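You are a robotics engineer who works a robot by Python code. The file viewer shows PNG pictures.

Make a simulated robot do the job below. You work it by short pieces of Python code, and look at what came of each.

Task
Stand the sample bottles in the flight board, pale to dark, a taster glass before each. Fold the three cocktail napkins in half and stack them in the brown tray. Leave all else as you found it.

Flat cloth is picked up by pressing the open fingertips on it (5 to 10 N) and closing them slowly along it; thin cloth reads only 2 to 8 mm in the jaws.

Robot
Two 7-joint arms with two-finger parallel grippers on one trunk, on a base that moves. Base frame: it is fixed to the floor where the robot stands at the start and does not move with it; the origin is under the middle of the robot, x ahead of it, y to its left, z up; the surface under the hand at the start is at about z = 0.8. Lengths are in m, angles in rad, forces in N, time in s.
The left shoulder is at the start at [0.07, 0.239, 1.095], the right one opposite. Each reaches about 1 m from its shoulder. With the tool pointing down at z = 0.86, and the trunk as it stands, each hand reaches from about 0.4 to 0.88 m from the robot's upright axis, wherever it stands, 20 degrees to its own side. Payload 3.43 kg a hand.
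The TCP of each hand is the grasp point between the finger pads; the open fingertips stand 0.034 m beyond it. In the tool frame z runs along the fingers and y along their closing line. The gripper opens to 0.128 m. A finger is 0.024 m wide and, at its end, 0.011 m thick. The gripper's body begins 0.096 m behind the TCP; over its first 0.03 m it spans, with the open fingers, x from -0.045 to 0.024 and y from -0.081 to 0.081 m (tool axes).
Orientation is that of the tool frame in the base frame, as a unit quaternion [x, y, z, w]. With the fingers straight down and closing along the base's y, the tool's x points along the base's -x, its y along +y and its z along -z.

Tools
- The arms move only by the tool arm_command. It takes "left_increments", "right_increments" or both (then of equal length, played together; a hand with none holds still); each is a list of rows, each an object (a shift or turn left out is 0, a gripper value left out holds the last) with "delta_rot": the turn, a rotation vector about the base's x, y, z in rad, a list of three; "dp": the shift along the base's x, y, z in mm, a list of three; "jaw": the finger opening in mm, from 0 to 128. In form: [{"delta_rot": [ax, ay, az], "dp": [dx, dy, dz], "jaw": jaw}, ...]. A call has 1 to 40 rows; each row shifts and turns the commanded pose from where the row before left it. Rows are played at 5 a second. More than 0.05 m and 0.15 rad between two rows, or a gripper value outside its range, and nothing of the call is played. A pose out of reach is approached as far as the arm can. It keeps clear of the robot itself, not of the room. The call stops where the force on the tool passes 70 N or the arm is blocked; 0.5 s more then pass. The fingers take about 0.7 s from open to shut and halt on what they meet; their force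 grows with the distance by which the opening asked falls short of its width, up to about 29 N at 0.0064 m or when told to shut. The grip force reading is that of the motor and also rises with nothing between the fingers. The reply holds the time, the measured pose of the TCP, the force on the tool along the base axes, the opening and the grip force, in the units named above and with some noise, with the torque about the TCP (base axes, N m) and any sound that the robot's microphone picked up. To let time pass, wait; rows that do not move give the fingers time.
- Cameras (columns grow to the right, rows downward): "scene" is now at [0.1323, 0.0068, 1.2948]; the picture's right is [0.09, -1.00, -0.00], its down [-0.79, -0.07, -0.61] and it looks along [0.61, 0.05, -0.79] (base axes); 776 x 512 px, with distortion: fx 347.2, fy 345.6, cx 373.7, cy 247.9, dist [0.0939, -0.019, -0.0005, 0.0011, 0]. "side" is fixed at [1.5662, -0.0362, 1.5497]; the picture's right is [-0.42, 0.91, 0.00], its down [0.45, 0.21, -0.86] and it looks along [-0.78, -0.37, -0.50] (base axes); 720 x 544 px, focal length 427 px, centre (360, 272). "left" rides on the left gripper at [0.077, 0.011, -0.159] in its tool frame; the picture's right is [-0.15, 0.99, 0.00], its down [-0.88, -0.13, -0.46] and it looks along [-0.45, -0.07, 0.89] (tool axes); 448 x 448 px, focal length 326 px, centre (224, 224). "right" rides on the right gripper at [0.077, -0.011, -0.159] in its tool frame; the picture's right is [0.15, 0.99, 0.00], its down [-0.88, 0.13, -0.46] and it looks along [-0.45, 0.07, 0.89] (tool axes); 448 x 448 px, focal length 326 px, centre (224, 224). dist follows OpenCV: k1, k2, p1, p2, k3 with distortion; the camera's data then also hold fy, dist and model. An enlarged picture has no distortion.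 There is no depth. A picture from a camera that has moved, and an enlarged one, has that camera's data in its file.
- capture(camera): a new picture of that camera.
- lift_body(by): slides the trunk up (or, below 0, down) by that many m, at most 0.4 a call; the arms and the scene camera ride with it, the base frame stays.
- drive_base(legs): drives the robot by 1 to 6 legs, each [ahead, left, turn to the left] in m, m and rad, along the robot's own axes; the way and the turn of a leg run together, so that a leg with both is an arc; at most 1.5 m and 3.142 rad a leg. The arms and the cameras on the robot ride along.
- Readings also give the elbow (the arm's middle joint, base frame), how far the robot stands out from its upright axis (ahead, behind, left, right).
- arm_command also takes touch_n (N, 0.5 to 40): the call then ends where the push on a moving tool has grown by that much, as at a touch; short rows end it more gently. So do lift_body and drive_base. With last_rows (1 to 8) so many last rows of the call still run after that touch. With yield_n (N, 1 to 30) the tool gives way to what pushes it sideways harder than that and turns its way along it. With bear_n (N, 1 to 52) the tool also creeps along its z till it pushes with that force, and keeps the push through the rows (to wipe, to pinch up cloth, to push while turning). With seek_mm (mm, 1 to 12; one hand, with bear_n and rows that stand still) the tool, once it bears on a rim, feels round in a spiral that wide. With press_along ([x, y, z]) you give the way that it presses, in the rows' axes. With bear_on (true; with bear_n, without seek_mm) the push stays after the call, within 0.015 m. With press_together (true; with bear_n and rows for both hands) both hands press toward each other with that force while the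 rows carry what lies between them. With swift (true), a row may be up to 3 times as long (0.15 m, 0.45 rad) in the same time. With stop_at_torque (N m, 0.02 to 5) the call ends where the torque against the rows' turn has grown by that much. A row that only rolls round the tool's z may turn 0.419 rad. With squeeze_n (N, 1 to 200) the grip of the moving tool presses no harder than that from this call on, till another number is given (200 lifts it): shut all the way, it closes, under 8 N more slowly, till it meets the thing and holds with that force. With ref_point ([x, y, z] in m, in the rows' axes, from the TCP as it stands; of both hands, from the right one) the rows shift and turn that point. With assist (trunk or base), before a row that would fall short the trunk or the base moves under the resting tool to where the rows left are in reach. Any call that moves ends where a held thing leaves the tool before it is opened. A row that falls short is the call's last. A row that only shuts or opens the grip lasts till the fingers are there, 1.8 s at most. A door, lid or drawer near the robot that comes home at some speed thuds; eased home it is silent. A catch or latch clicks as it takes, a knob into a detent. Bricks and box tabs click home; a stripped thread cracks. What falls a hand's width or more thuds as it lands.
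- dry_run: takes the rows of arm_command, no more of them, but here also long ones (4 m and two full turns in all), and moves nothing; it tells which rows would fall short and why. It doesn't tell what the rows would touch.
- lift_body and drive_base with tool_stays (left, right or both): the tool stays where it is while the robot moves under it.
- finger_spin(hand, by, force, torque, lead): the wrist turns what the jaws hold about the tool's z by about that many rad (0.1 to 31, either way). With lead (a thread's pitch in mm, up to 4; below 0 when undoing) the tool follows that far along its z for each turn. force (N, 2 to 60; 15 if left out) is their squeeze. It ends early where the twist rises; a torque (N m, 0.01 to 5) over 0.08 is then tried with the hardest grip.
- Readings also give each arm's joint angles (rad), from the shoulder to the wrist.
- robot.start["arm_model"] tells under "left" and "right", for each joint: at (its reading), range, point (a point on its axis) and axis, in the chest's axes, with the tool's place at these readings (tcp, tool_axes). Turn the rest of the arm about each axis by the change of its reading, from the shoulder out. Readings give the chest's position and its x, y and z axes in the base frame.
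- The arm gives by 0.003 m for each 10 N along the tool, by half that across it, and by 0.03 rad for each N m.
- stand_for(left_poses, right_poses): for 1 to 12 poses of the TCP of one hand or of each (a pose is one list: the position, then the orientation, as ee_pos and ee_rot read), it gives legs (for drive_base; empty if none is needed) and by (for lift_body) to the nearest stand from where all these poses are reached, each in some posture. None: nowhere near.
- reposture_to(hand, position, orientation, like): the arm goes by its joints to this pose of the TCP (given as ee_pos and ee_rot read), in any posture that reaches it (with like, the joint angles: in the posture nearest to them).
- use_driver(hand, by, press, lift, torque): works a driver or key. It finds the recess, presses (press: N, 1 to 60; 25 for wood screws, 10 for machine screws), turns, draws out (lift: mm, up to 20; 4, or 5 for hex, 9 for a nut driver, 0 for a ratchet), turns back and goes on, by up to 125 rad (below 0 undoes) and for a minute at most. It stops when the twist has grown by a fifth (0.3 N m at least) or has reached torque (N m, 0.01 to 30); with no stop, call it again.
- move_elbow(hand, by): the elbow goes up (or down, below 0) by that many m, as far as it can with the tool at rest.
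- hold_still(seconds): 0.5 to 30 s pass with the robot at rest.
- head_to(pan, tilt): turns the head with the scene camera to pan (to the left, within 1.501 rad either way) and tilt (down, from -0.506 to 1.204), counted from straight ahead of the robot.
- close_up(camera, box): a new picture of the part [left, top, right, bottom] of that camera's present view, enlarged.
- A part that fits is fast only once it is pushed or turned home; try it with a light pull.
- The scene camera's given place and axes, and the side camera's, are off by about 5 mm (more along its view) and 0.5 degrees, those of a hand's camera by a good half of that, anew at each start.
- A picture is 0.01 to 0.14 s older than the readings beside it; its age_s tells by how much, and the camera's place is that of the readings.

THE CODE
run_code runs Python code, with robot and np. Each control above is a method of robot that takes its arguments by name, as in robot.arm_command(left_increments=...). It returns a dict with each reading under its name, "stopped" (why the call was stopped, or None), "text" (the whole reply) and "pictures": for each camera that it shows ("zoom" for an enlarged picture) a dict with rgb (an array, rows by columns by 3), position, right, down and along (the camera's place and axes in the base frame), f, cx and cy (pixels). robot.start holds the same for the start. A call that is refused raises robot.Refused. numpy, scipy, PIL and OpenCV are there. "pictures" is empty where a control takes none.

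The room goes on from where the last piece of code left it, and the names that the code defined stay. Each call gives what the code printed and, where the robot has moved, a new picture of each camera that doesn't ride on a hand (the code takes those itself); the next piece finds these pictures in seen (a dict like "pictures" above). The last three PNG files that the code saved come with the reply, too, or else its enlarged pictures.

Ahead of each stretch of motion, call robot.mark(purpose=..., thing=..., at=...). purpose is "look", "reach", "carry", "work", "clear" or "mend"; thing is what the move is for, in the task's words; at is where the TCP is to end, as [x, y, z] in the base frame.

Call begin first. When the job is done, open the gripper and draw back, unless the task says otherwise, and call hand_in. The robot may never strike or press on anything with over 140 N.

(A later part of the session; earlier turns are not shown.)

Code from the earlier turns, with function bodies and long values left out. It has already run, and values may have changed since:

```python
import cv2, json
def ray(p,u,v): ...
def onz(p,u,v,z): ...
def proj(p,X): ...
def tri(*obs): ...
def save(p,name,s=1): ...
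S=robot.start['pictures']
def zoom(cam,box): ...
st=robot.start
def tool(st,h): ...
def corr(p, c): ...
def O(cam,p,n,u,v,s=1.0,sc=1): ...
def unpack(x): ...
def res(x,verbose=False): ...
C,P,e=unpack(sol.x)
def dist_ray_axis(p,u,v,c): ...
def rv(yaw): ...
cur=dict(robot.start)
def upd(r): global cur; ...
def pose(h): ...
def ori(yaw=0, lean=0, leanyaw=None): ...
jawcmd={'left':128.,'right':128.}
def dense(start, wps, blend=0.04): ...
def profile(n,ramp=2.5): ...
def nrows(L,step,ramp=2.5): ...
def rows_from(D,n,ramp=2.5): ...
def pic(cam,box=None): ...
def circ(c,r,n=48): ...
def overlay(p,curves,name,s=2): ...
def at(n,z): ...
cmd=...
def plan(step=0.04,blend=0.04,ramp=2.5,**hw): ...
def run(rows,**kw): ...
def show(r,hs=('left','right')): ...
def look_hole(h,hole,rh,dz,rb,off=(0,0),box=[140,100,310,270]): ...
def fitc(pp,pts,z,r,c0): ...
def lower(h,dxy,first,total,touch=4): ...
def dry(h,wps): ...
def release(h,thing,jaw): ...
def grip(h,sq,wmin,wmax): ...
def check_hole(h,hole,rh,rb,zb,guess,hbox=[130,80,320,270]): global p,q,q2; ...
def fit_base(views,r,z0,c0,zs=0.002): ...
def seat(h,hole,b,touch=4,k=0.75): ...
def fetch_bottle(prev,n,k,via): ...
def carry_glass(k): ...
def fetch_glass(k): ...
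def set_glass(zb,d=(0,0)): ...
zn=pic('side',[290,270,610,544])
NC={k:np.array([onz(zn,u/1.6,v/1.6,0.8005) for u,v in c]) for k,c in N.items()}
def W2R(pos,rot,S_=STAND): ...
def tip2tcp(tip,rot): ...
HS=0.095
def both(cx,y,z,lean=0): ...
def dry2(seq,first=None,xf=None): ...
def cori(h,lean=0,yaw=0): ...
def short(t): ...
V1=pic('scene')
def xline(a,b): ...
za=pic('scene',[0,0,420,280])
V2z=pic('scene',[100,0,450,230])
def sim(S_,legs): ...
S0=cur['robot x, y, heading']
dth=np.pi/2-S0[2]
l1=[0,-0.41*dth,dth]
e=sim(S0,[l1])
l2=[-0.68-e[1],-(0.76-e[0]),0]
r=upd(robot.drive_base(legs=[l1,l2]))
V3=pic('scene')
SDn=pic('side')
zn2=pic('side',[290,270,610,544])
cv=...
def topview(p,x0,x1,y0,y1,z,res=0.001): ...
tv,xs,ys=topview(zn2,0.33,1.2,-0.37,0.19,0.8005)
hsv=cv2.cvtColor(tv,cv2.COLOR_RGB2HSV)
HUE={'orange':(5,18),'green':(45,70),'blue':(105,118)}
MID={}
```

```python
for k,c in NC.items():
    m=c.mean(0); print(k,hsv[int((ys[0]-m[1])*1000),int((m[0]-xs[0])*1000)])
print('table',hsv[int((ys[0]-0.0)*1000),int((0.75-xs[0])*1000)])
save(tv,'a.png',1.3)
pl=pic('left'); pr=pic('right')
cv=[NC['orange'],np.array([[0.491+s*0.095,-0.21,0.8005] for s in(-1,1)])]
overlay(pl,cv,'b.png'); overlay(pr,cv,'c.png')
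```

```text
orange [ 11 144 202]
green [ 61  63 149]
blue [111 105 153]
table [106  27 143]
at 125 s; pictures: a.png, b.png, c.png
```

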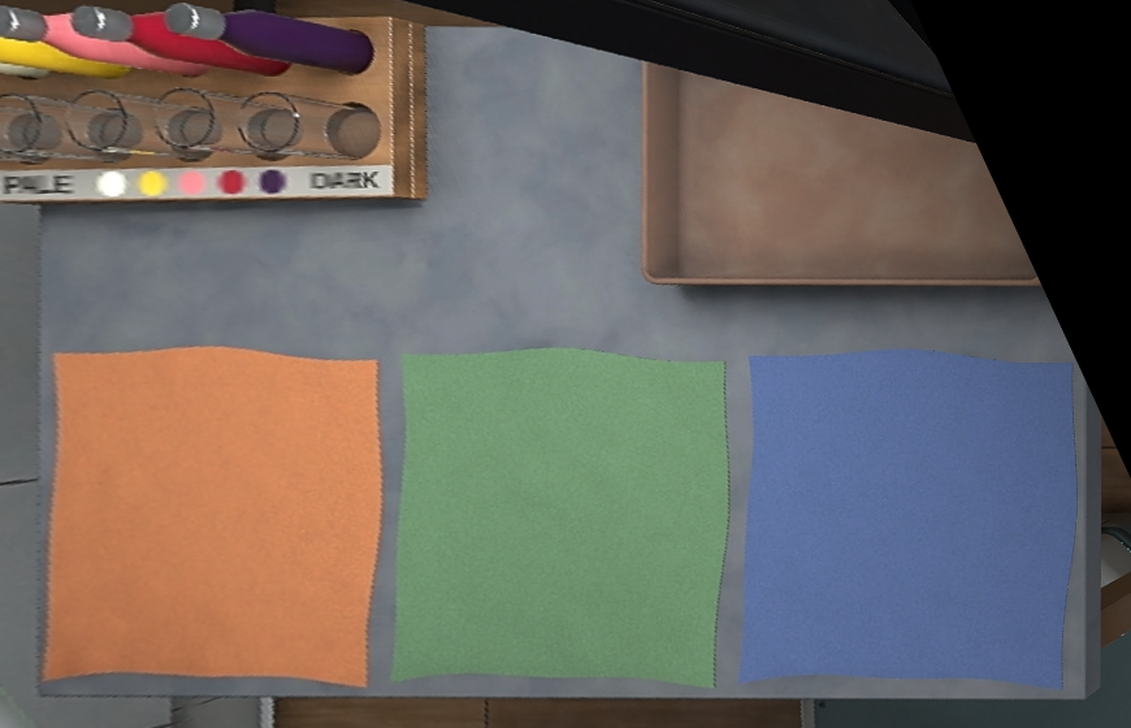

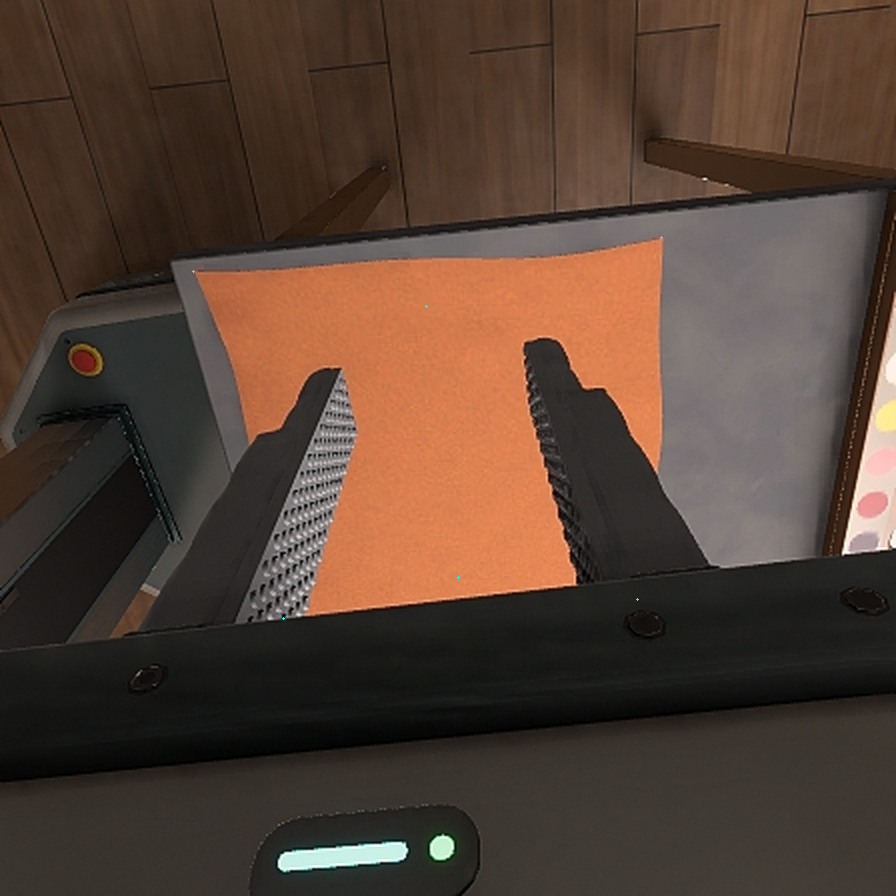

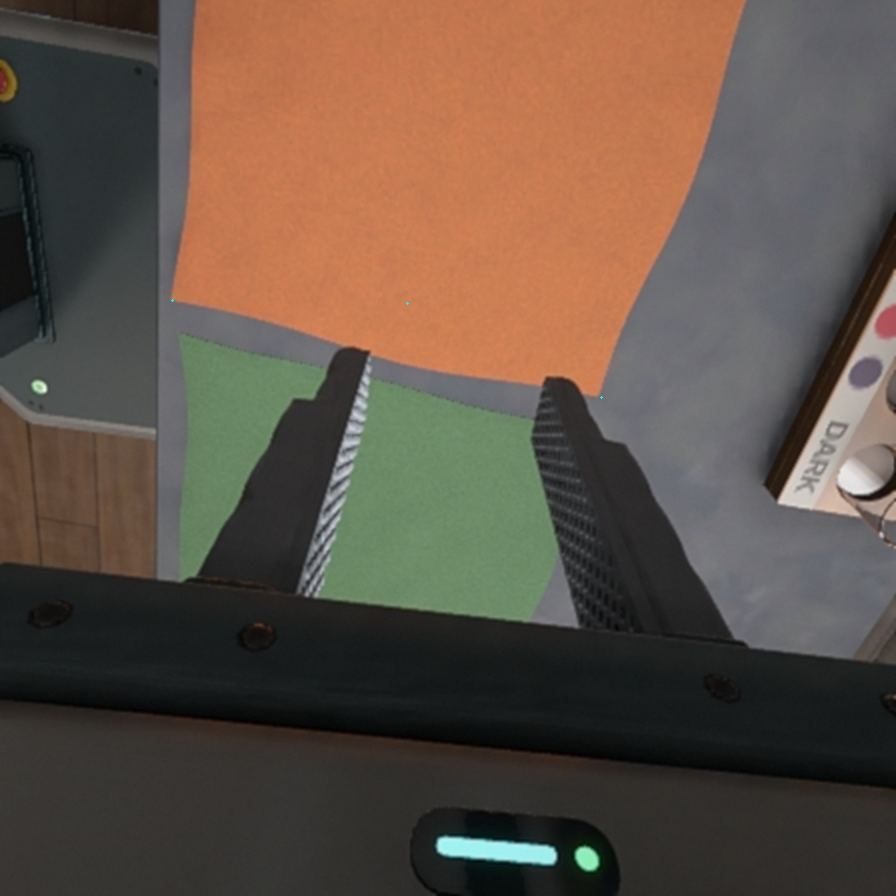

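```python
for k,(h0,h1),smin in (('green',(45,75),40),('blue',(105,118),65)):
    m=((hsv[...,0]>=h0)&(hsv[...,0]<=h1)&(hsv[...,1]>smin)&(hsv[...,2]>90)&(ys[:,None]<-0.06)&(ys[:,None]>-0.343)).astype(np.uint8)
    m=cv2.morphologyEx(m,cv2.MORPH_OPEN,np.ones((3,3),np.uint8))
    n,lab,stt,cen=cv2.connectedComponentsWithStats(m); i=1+np.argmax(stt[1:,4]); m=lab==i
    cx=xs[0]+cen[i][0]*0.001; cy=ys[0]-cen[i][1]*0.001; out=[]
    for dx in(-0.11,-0.095,-0.05,0,0.05,0.095,0.11):
        col=np.where(m[:,int(round((cx+dx-xs[0])*1000))])[0]; out.append(round((ys[col[0]]+ys[col[-1]])/2,4))
    row=np.where(m[int(round((ys[0]-cy)*1000))])[0]
    print(k,round(cx,4),round(cy,4),'x at mid',xs[row[0]].round(3),xs[row[-1]].round(3),np.array(out)); MID[k]=(cx,cy)
def both(cx,y,z,lean=0,yaw=0,hs=None):
    hs=HS if hs is None else hs; o=cori('left',lean,yaw)
    return {h:(tip2tcp([cx+s*hs*np.cos(yaw),y+s*hs*np.sin(yaw),z],o),o) for h,s in(('left',-1),('right',1))}
def plan2(seq,jaws=None,**kw):
    return plan(**kw,**{h:[(s[h][0],s[h][1],None if jaws is None else jaws[i]) for i,s in enumerate(seq)] for h in('left','right')})
YW=-0.03; cx,cy=0.4955,-0.2078
seq=[both(cx,cy,0.80,0,YW),both(cx,cy,0.96,0,YW),both(0.80,-0.14,0.96,0.3),both(1.003,0.0,0.96,0.7),both(1.003,0.125,0.915,0.85),both(1.003,0.06,0.88,0.8),both(1.003,0.019,0.816,0.7),both(1.003,-0.03,0.9,0.6),both(0.76,-0.21,0.9,0),both(0.76,-0.21,0.8,0)]
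t=short(dry2(seq)); print(t)
if 'every row' in t:
    robot.mark(purpose='reach',thing='orange cocktail napkin',at=list(both(cx,cy,0.80,0,YW)['left'][0]))
    r=run(plan2([both(cx,cy,0.87,0,YW),both(cx,cy,0.809,0,YW)],[50,50],step=0.032,ramp=3))
    save(pic('left'),'b.png',2); save(pic('right'),'c.png',2)
```

```text
green 0.7616 -0.2066 x at mid 0.637 0.89 [-0.2065 -0.2055 -0.2045 -0.204  -0.207  -0.2115 -0.213 ]
blue 1.0288 -0.2076 x at mid 0.904 1.157 [-0.207  -0.207  -0.2055 -0.2045 -0.2075 -0.213  -0.214 ]
every row is in reach
t 127.6 stopped: None
  left [0.398, -0.2048, 0.8435] rv [ 0.004 -0.004 -0.03 ] F [0.6, 0.7, 0.0] w 0.0505 g 0.1
  right [0.5895, -0.2107, 0.8418] rv [-0.002 -0.004 -0.03 ] F [-0.1, 0.8, 0.3] w 0.0523 g 0.1
  err mm left [-2.5  0.2  0.5]
  err mm right [-1.  -0.1 -1.2]
at 128 s; pictures: scene, side, b.png, c.png
```

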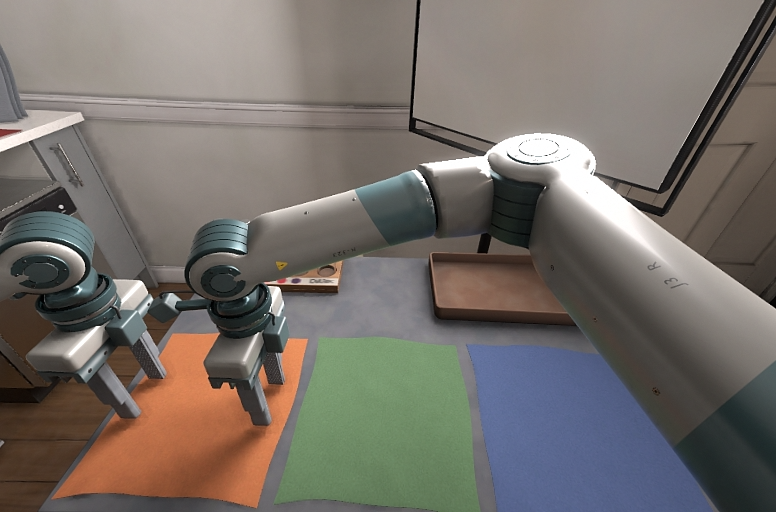

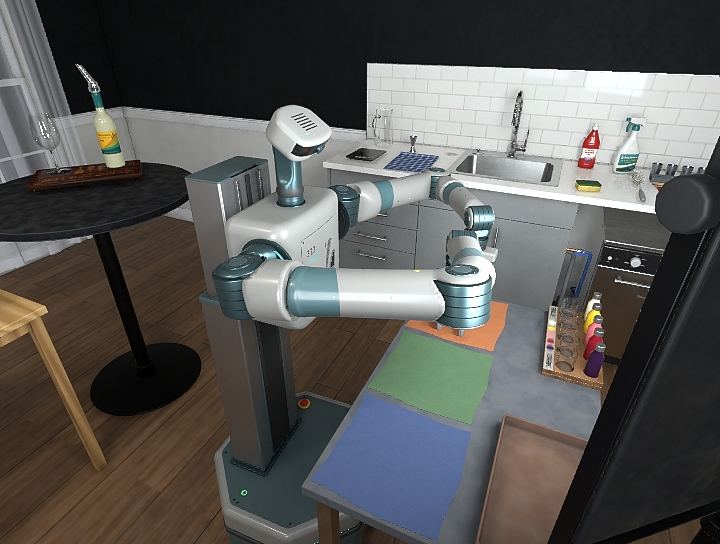

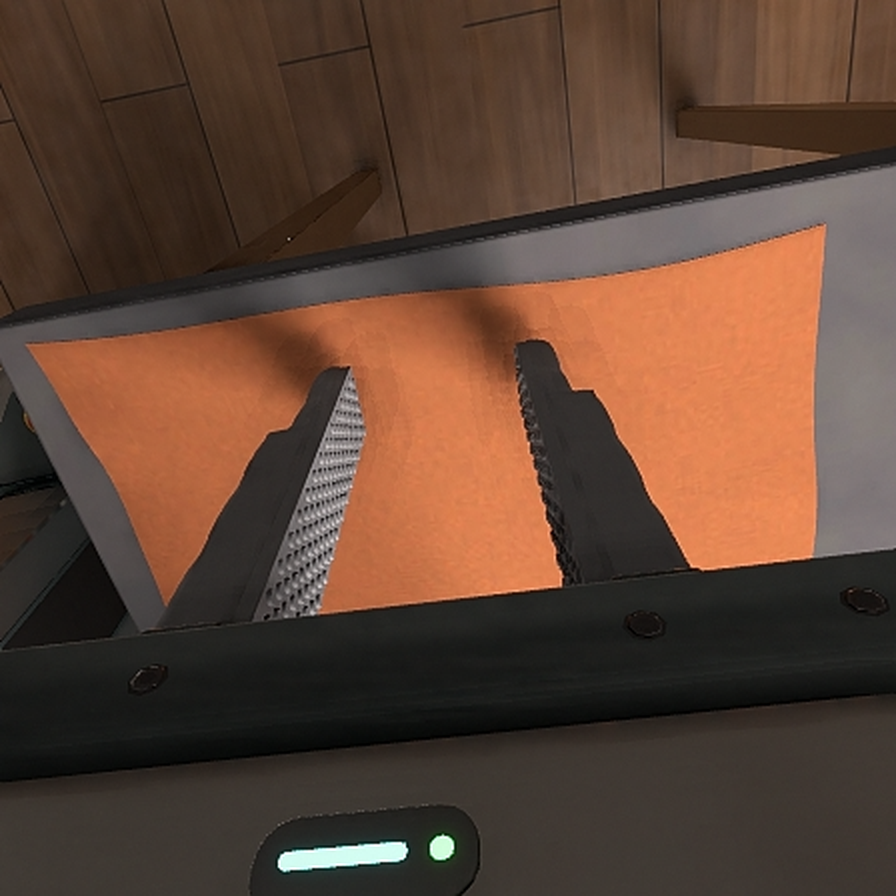

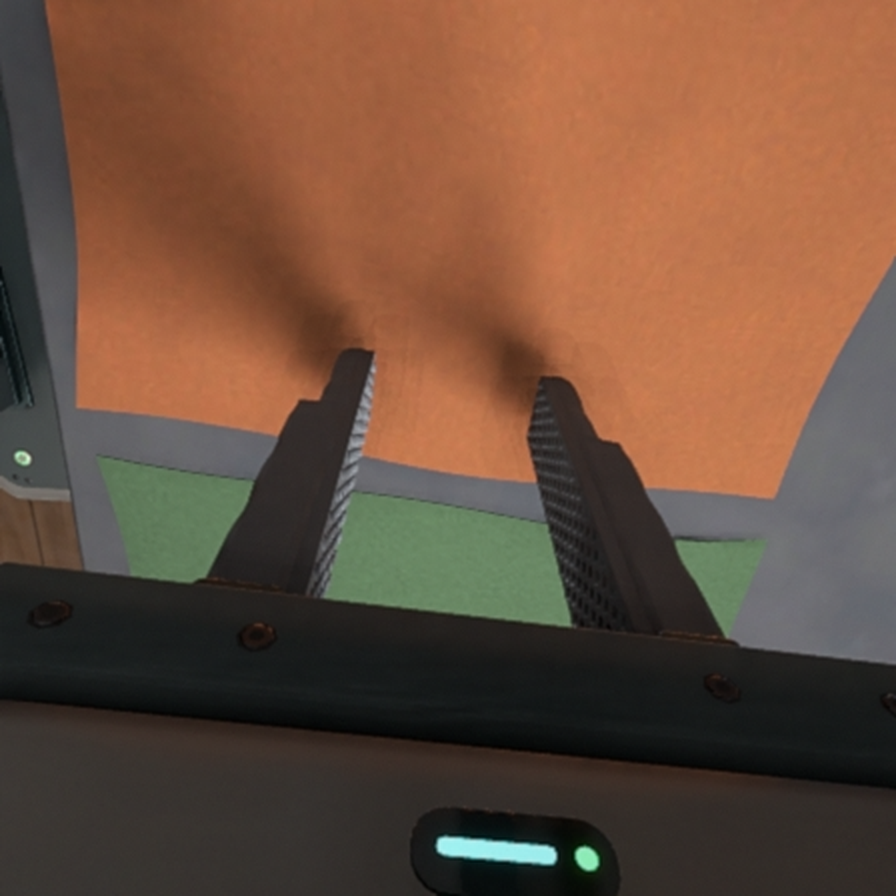

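```python
V4=pic('scene')
for uv in((662,213),(662,193),(411,131)):
    o,d=ray(V4,*uv); n=np.array([0.763,0.647,0]); print('panel corner',o+d*((np.array([1.195,0.052,0])-o)@n)/(d@n))
def sync():
    for h in('left','right'): cmd[h]=list(pose(h))
robot.mark(purpose='work',thing='orange cocktail napkin',at=list(both(cx,cy,0.80,0,YW)['left'][0]))
still=[{'dp':[0,0,0]}]
r=upd(robot.arm_command(left_increments=still*6,right_increments=still*6,bear_n=7,squeeze_n=200)); show(r)
fz=[r[h+'_force'][2] for h in('left','right')]
if min(fz)>4:
    rows=[{'jaw':float(j)} for j in (45,40,35,30,25,20,15,10,5,0,0)]
    r=upd(robot.arm_command(left_increments=rows,right_increments=rows,bear_n=7)); show(r)
    jawcmd.update(left=0,right=0)
save(pic('left'),'b.png',2); save(pic('right'),'c.png',2); save(pic('scene',[0,300,330,512]),'a.png',1.3)
```

```text
panel corner [1.2044 0.041  1.0066]
panel corner [1.1959 0.0509 1.0377]
panel corner [0.8138 0.5016 1.0008]
t 129.0 stopped: None
  left [0.3981, -0.206, 0.8348] rv [ 0.002  0.    -0.03 ] F [-0.9, -1.9, 8.6] w 0.0474 g 2.6
  right [0.5889, -0.211, 0.8354] rv [ 0.    -0.004 -0.03 ] F [-0.4, 1.8, 8.5] w 0.0504 g 0.0
t 133.1 stopped: stopped in row 9 (right hand): the held thing left the tool; the commanded pose is now the measured one
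  left [0.3996, -0.2046, 0.836] rv [ 0.     0.002 -0.032] F [0.5, -0.5, 1.3] w 0.0044 g 0.0
  right [0.5881, -0.211, 0.8358] rv [ 0.    -0.002 -0.028] F [-0.7, 0.1, 0.0] w 0.0046 g 1.3
  > stopped in row 9 (right hand): the held thing left the tool; the commanded pose is now the measured one
at 133 s; pictures: scene, side, b.png, c.png, a.png
```

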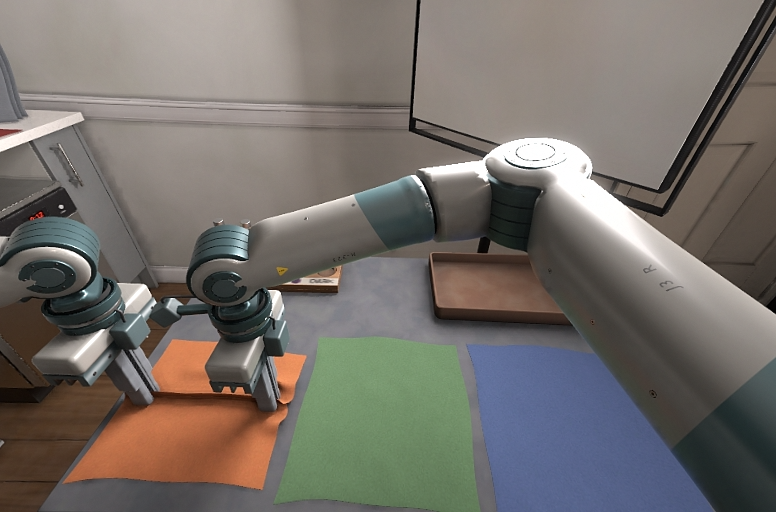

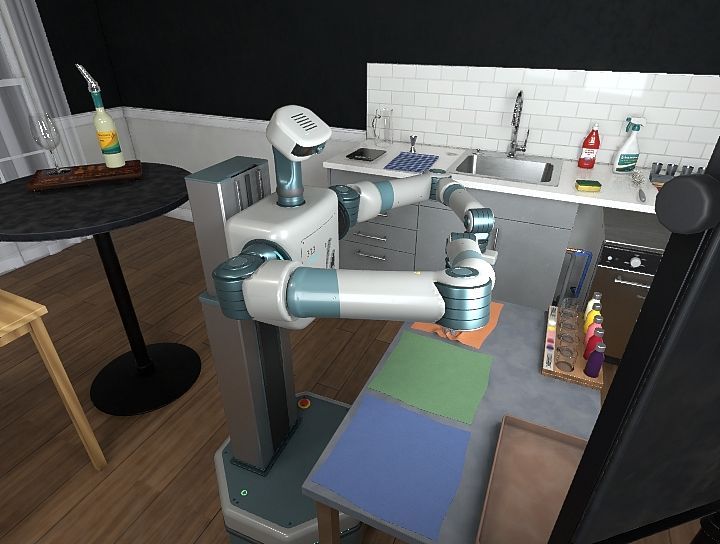

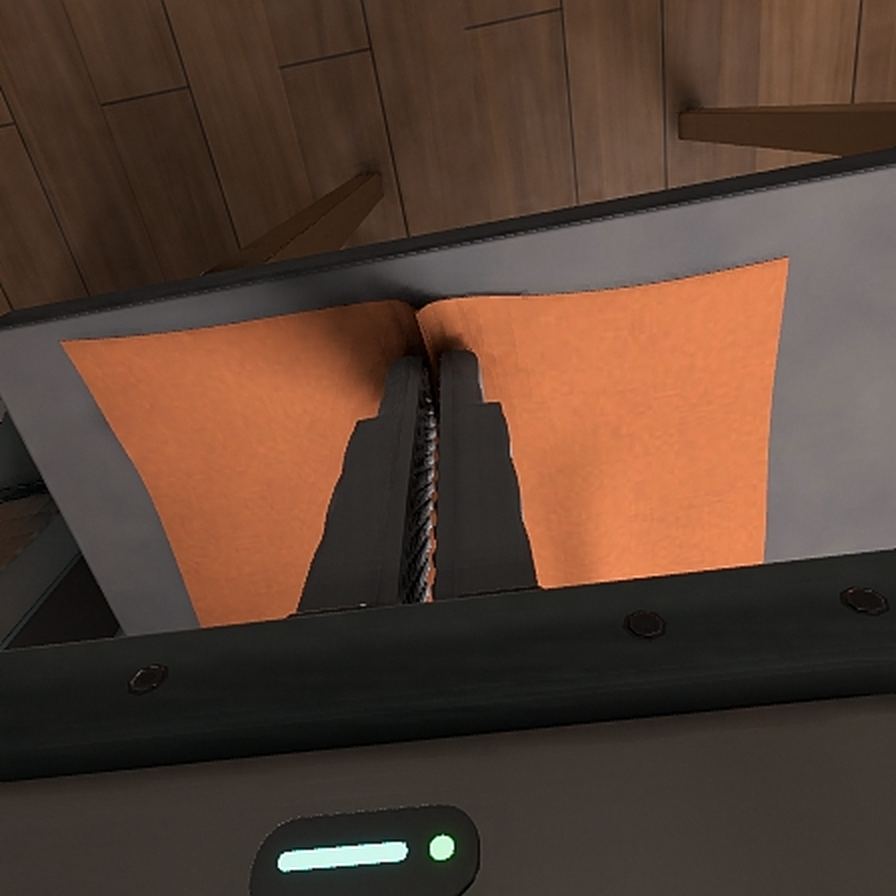

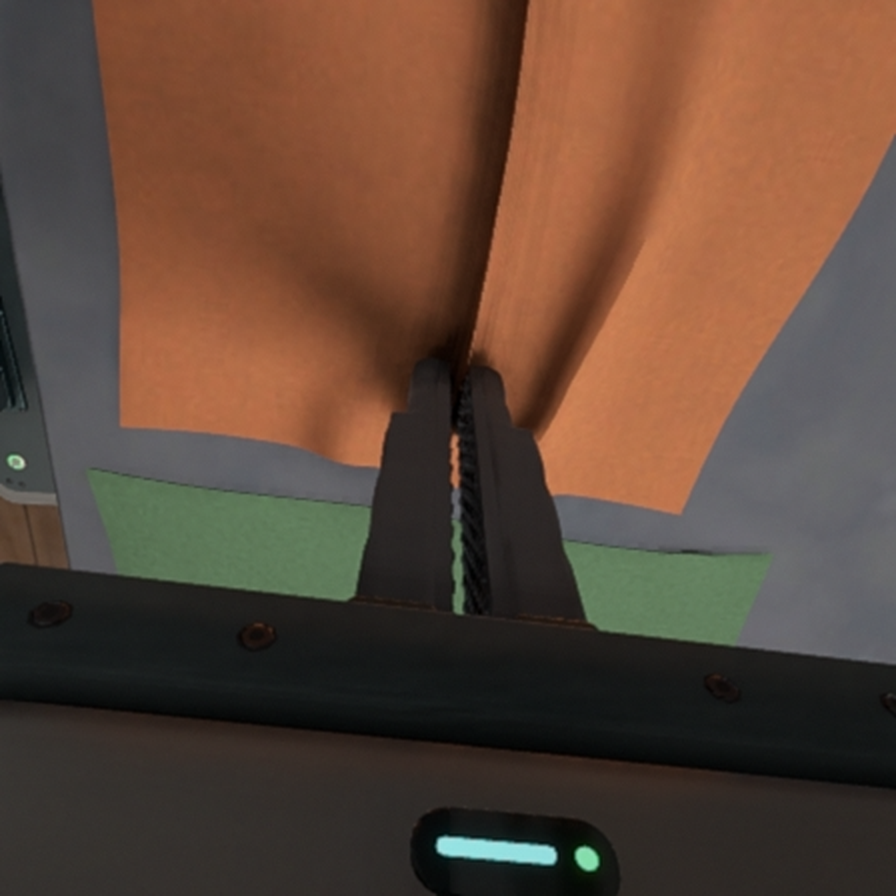

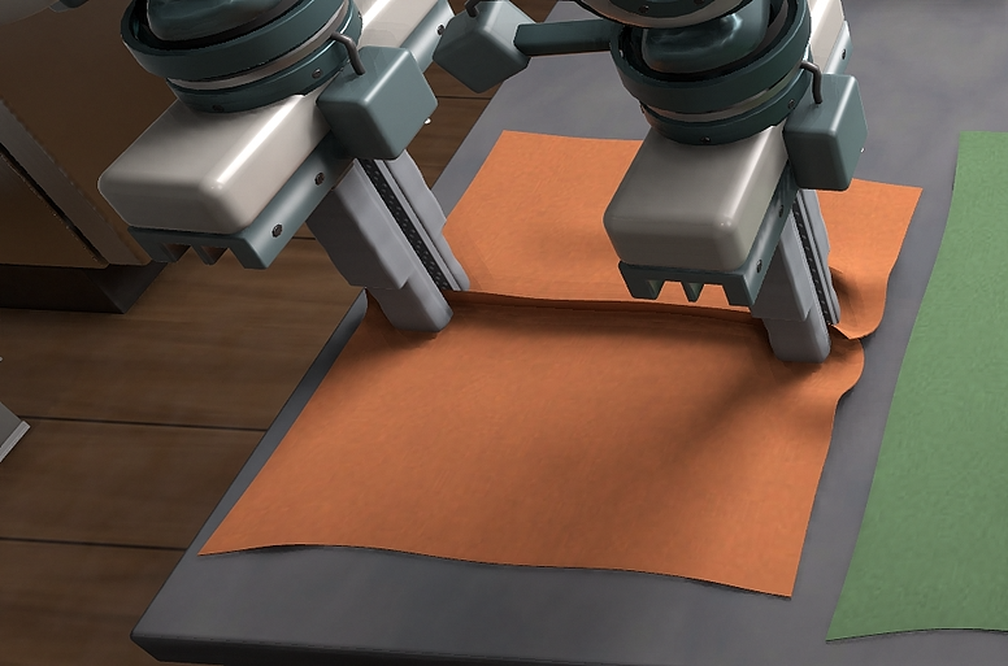

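```python
a=pic('left',[170,120,270,220]); b=pic('right',[185,140,285,240]); c_=pic('scene',[230,370,310,430]); d_=pic('side',[400,300,520,360])
im=np.hstack([a['rgb'],b['rgb']]); save(im,'a.png',1.6); save(c_,'b.png',1.2); save(d_,'c.png',1.4)
pl=pic('left'); pr=pic('right')
print([onz(pl,u/2,v/2,0.8005) for u,v in((61,341),(790,257))],[onz(pr,u/2,v/2,0.8005) for u,v in((120,427),(681,514))]); print(NC['orange'])
```

```text
[array([ 0.365 , -0.3178,  0.8005]), array([ 0.3794, -0.0953,  0.8005])] [array([ 0.6112, -0.3195,  0.8005]), array([ 0.6232, -0.1251,  0.8005])]
[[ 0.3643 -0.3334  0.8005]
 [ 0.3715 -0.0818  0.8005]
 [ 0.6181 -0.0864  0.8005]
 [ 0.6106 -0.3374  0.8005]]
at 133 s; pictures: a.png, b.png, c.png
```

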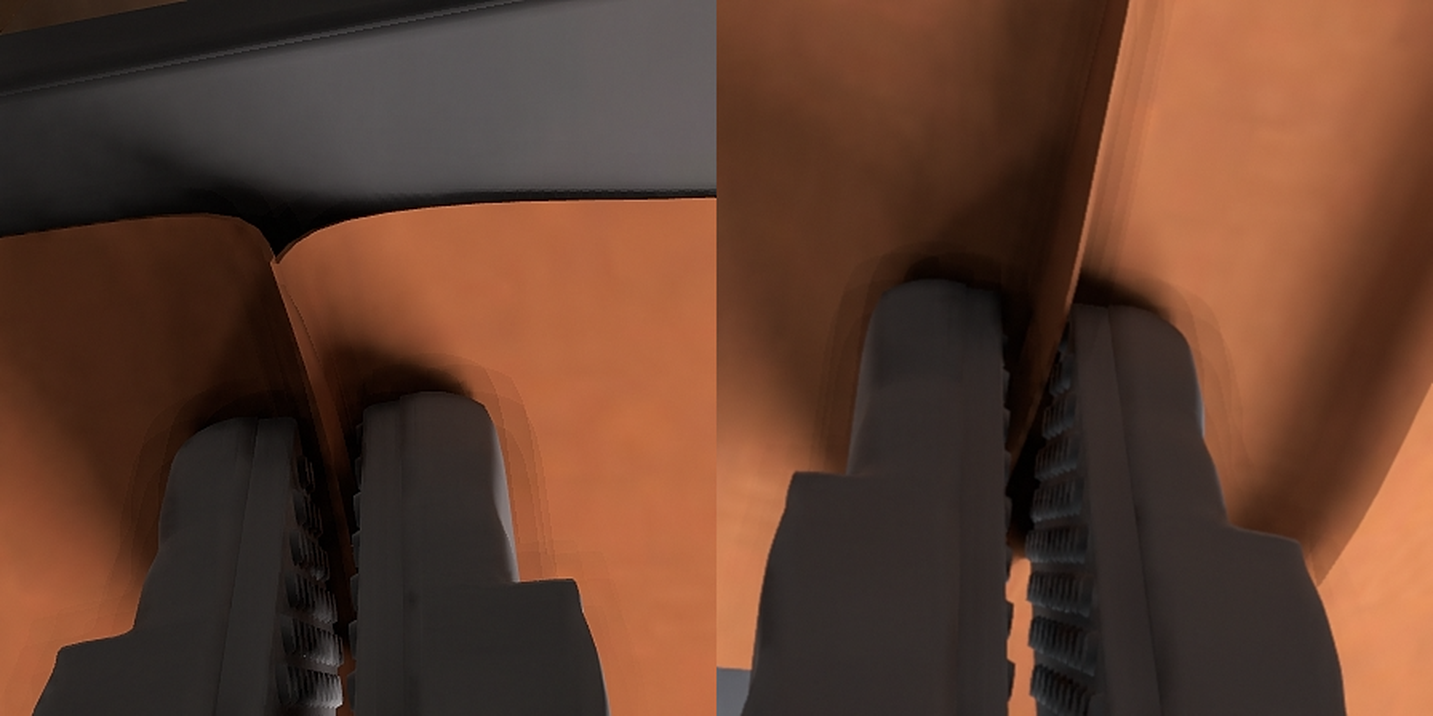

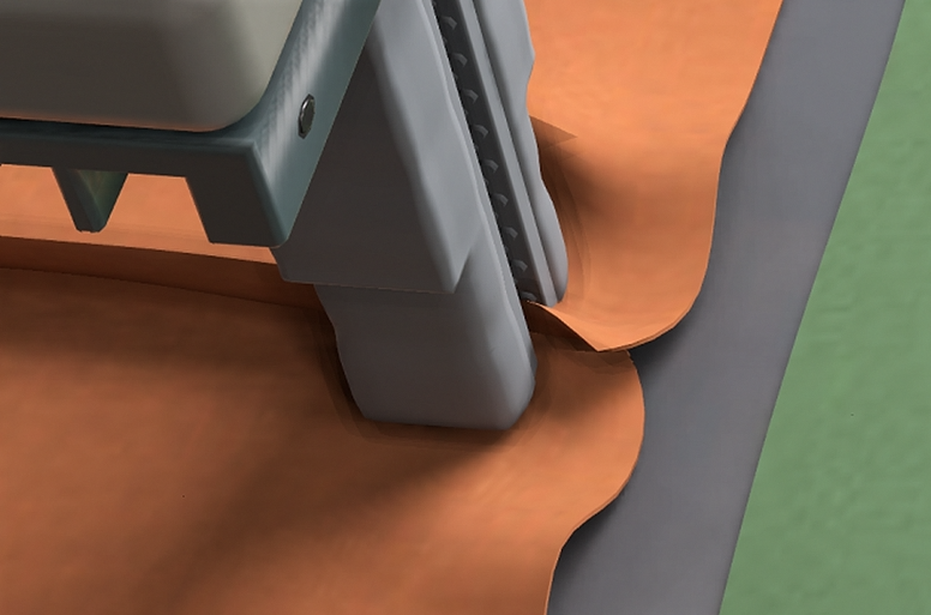

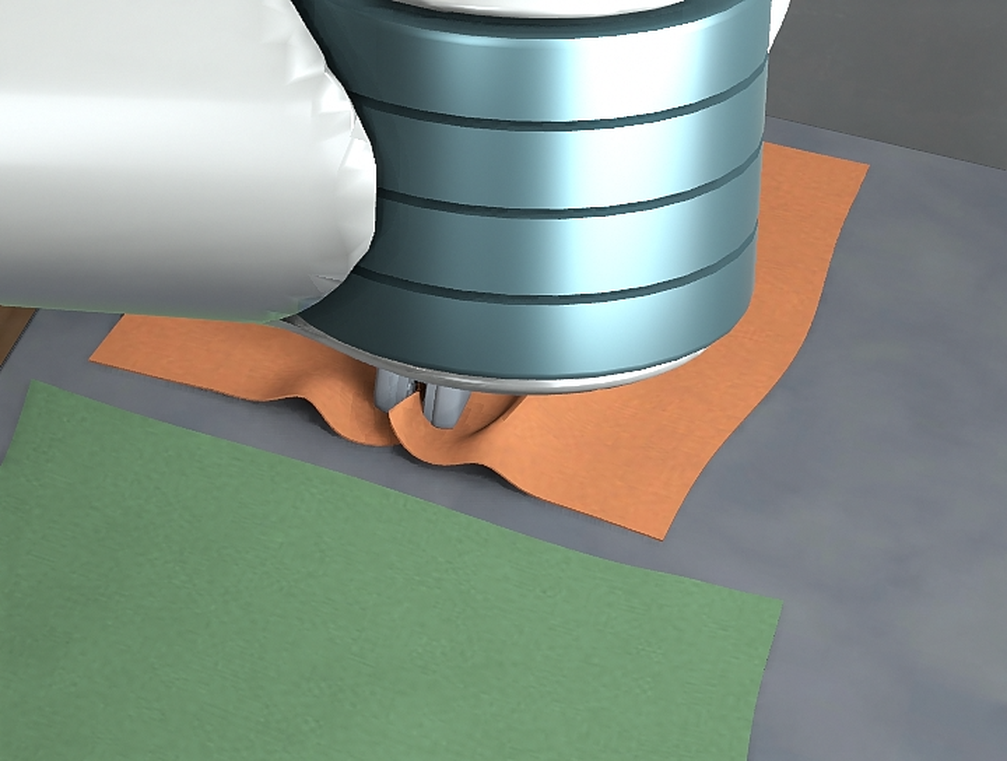

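```python
sync()
r=run({'left_increments':[{'jaw':0}],'right_increments':[{'jaw':0}]})
if min(r['left_grip_force'],r['right_grip_force'])>5:
    robot.mark(purpose='work',thing='orange cocktail napkin',at=list(cmd['left'][0]+[0,0,0.15]))
    r=run(plan(left=[(cmd['left'][0]+[0,0,0.15],)],right=[(cmd['right'][0]+[0,0,0.15],)],step=0.018,ramp=3))
save(pic('scene',[0,220,380,512]),'a.png',1.3); save(pic('side',[380,220,560,380]),'b.png',1.3)
save(np.hstack([pic('left')['rgb'],pic('right')['rgb']]),'c.png',1.6)
```

```text
t 133.4 stopped: None
  left [0.3999, -0.2048, 0.8362] rv [ 0.     0.002 -0.032] F [0.9, 0.1, 1.7] w 0.0019 g 29.2
  right [0.588, -0.2111, 0.8358] rv [-0.002 -0.002 -0.028] F [-1.4, 0.3, 1.8] w 0.0019 g 28.8
  err mm left [ 0.3 -0.2  0.2]
  err mm right [-0.1 -0.1  0. ]
t 136.1 stopped: None
  left [0.4003, -0.2048, 0.9834] rv [ 0.     0.002 -0.032] F [1.0, 0.1, -0.2] w 0.0019 g 29.0
  right [0.5875, -0.2103, 0.9843] rv [-0.002 -0.002 -0.028] F [-0.6, -0.1, 0.0] w 0.0019 g 28.8
  err mm left [ 0.7 -0.2 -2.6]
  err mm right [-0.6  0.7 -1.5]
at 137 s; pictures: scene, side, a.png, b.png, c.png
```

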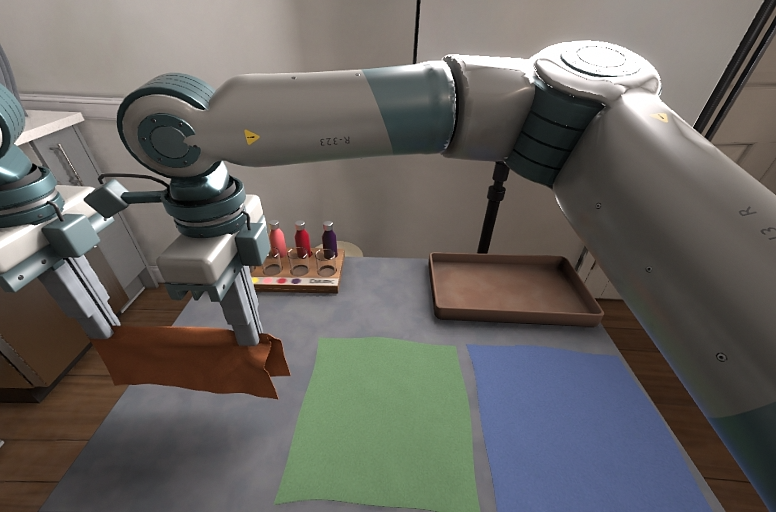

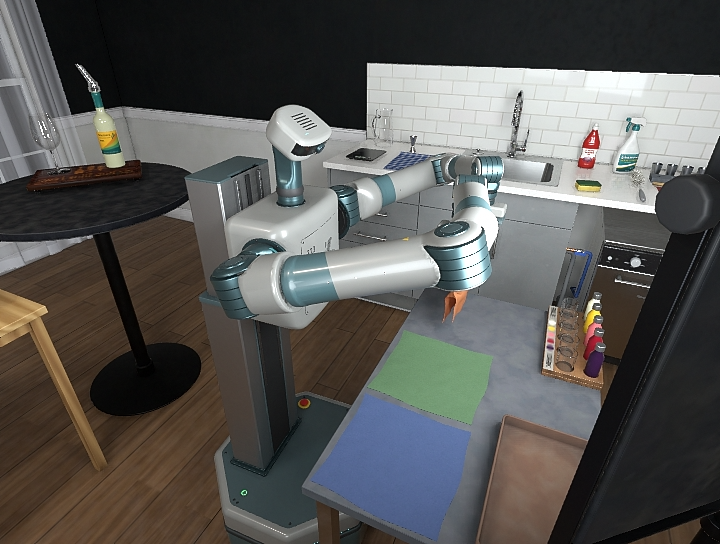

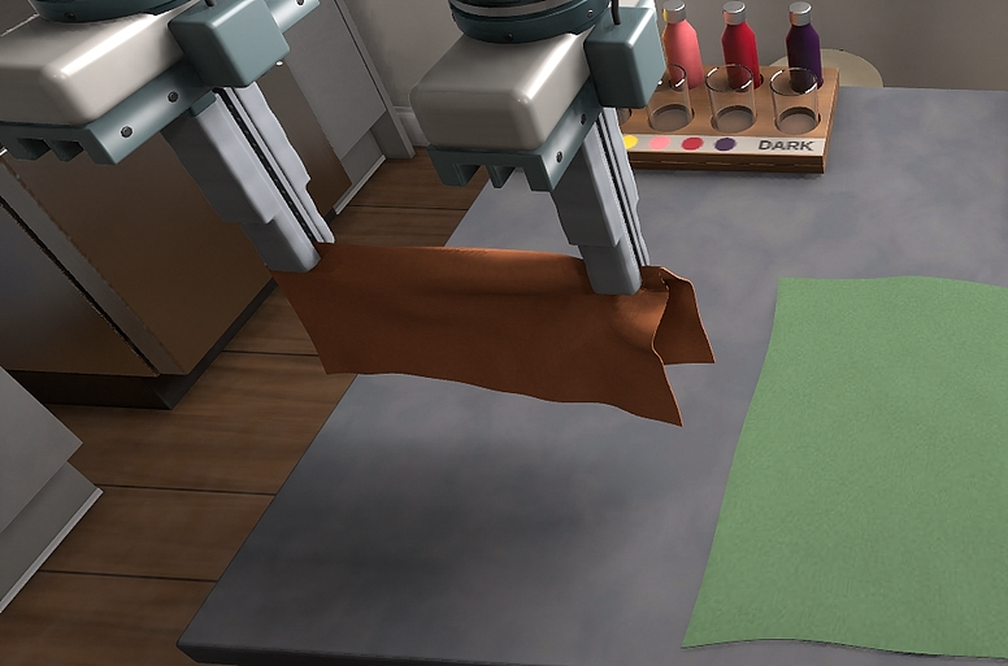

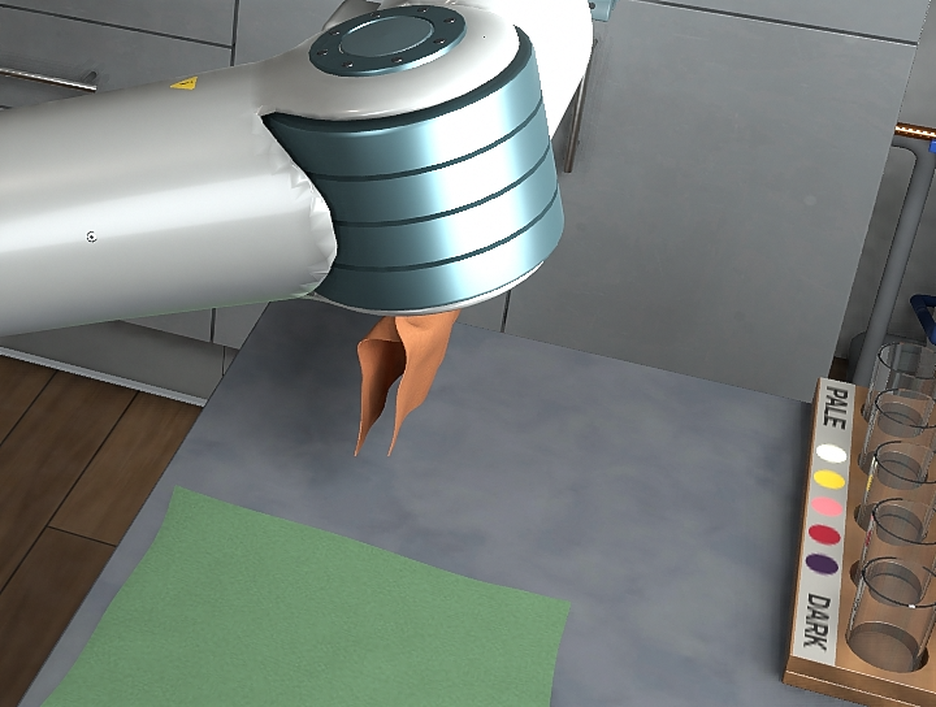

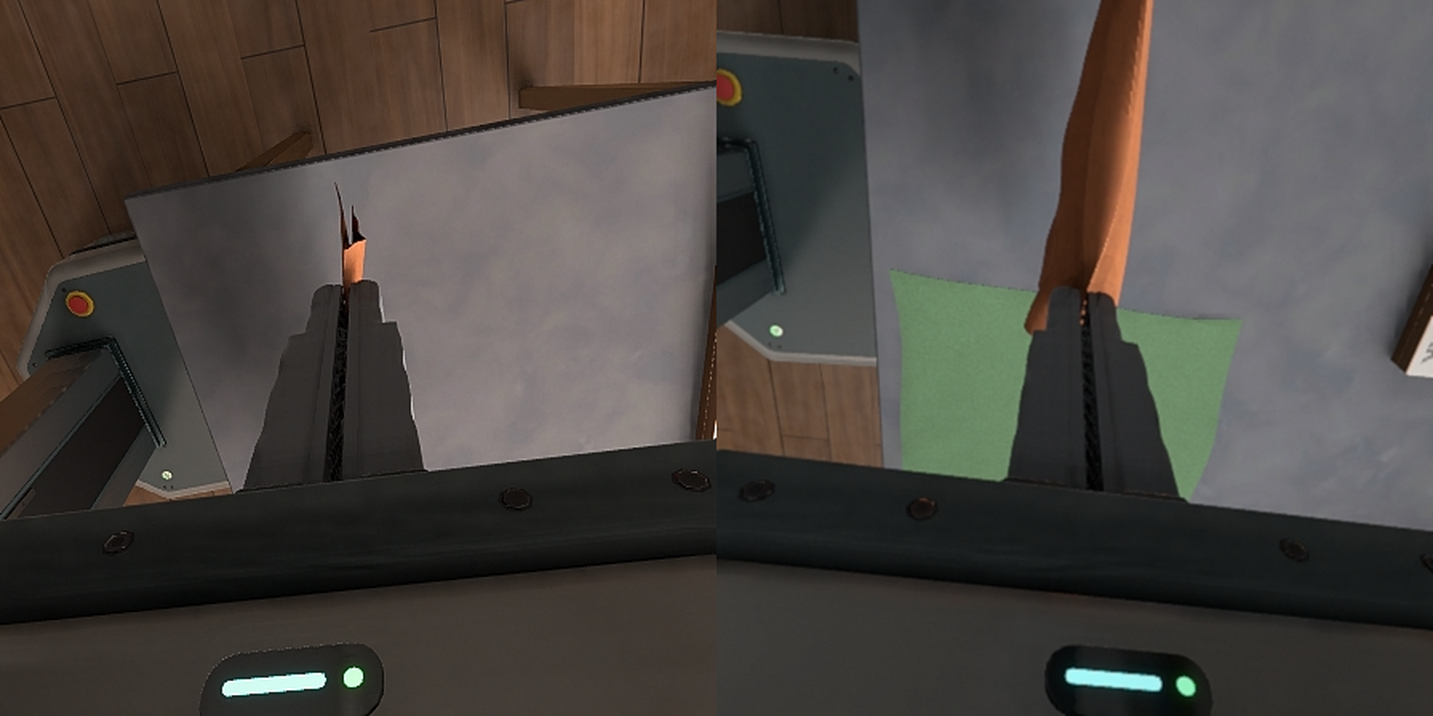

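```python
A=pic('scene',[0,220,380,512]); Bs=pic('side',[380,220,560,380]); pl=pic('left'); pr=pic('right')
print('near right',tri((A,682/1.3,426/1.3),(Bs,356/1.3,457/1.3)))
print('far right',tri((A,714/1.3,362/1.3),(Bs,389/1.3,457/1.3)))
print('near left',tri((A,327/1.3,374/1.3),(pl,336/1.6,183/1.6)))
o,d=ray(pl,352/1.6,204/1.6); print('far left',[o+d*(x-o[0])/d[0] for x in(0.37,0.375,0.38)])
print('tips',[pose(h)[0]-[0,0,0.034] for h in('left','right')])
save(pic('scene',[220,310,310,410]),'a.png',1.3); save(pic('side',[430,280,480,330]),'b.png',1.2); save(pic('left',[180,100,260,190]),'c.png',1.6)
```

```text
near right (array([ 0.6052, -0.2273,  0.8382]), [0.002, 0.002])
far right (array([ 0.6237, -0.2012,  0.8615]), [0.0016, 0.0016])
near left (array([ 0.3667, -0.2072,  0.8404]), [0.0006, 0.0006])
far left [array([ 0.37  , -0.1987,  0.8908]), array([ 0.375 , -0.1999,  0.8634]), array([ 0.38  , -0.2012,  0.8359])]
tips [array([ 0.4003, -0.2048,  0.9494]), array([ 0.5875, -0.2103,  0.9503])]
at 137 s; pictures: a.png, b.png, c.png
```

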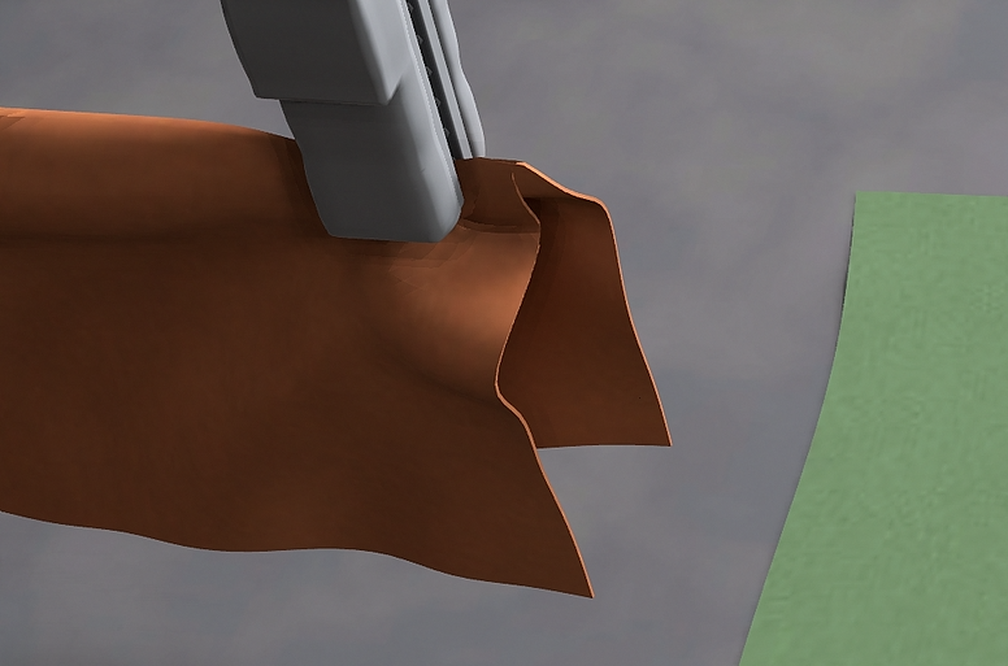

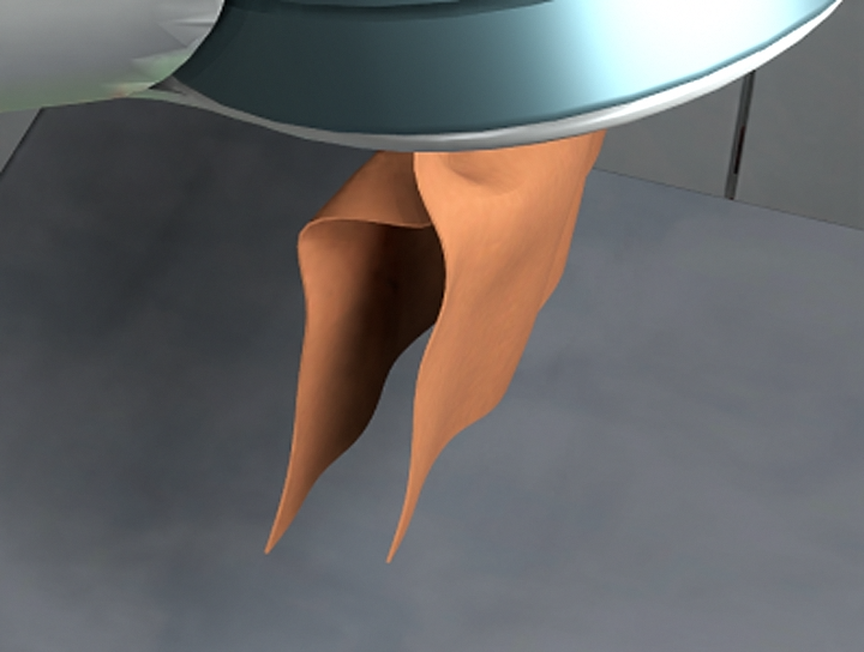

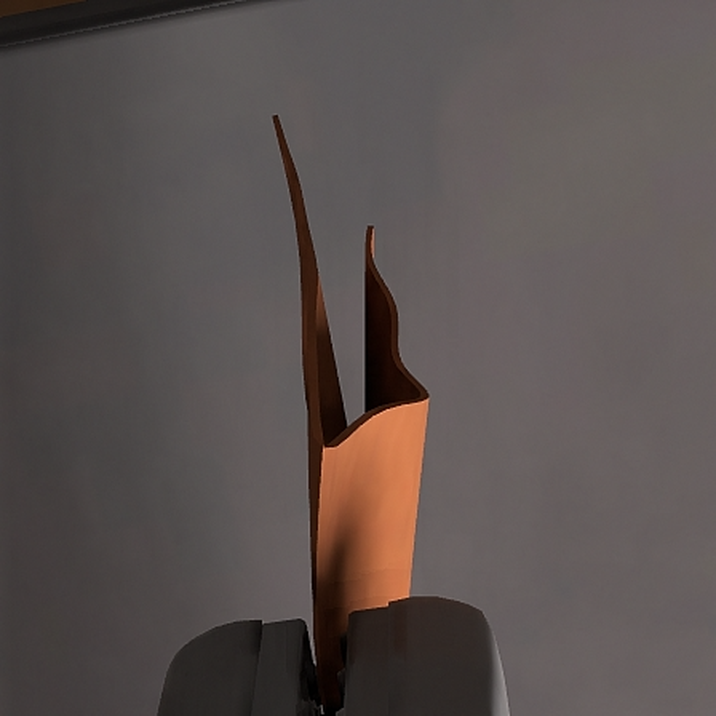

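```python
TX=1.002
hs=np.linalg.norm(cmd['right'][0]-cmd['left'][0])/2+0.0005; print(hs)
seq=[both(0.80,-0.135,0.965,0.3,0,hs),both(TX,-0.04,0.965,0.6,0,hs),both(TX,0.05,0.955,0.8,0,hs),both(TX,0.126,0.925,0.85,0,hs)]
rows=plan2(seq,step=0.032,blend=0.05,ramp=5)
t=short(robot.dry_run(**rows)['text']); print(len(rows['left_increments']),t)
assert 'every row' in t
robot.mark(purpose='carry',thing='orange cocktail napkin',at=list(both(TX,0.018,0.815,0.6,0,hs)['left'][0]))
r=run(rows)
def tips(): return [pose(h)[0]+pose(h)[1].apply([0,0,0.034]) for h in('left','right')]
print(tips(),r['left_elbow'],r['right_elbow'])
save(pic('scene',[380,130,700,350]),'a.png',1.3); save(pic('side',[440,330,660,544]),'b.png',1.3)
save(np.hstack([pic('left')['rgb'],pic('right')['rgb']]),'c.png',1.6)
```

```text
0.0948043609808157
26 every row is in reach
t 142.9 stopped: None
  left [0.9085, 0.1002, 0.9484] rv [0.849 0.002 0.002] F [1.3, 0.4, -0.3] w 0.0019 g 29.1
  right [1.0996, 0.1017, 0.9447] rv [0.854 0.006 0.004] F [-1.2, -0.8, 1.0] w 0.0019 g 28.8
  err mm left [ 1.3 -0.3  1. ]
  err mm right [ 2.8  1.2 -2.7]
[array([0.9084, 0.1257, 0.9259]), array([1.0994, 0.1273, 0.9224])] [0.5854, -0.1717, 1.141] [1.3475, -0.3109, 1.1157]
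at 144 s; pictures: scene, side, a.png, b.png, c.png
```

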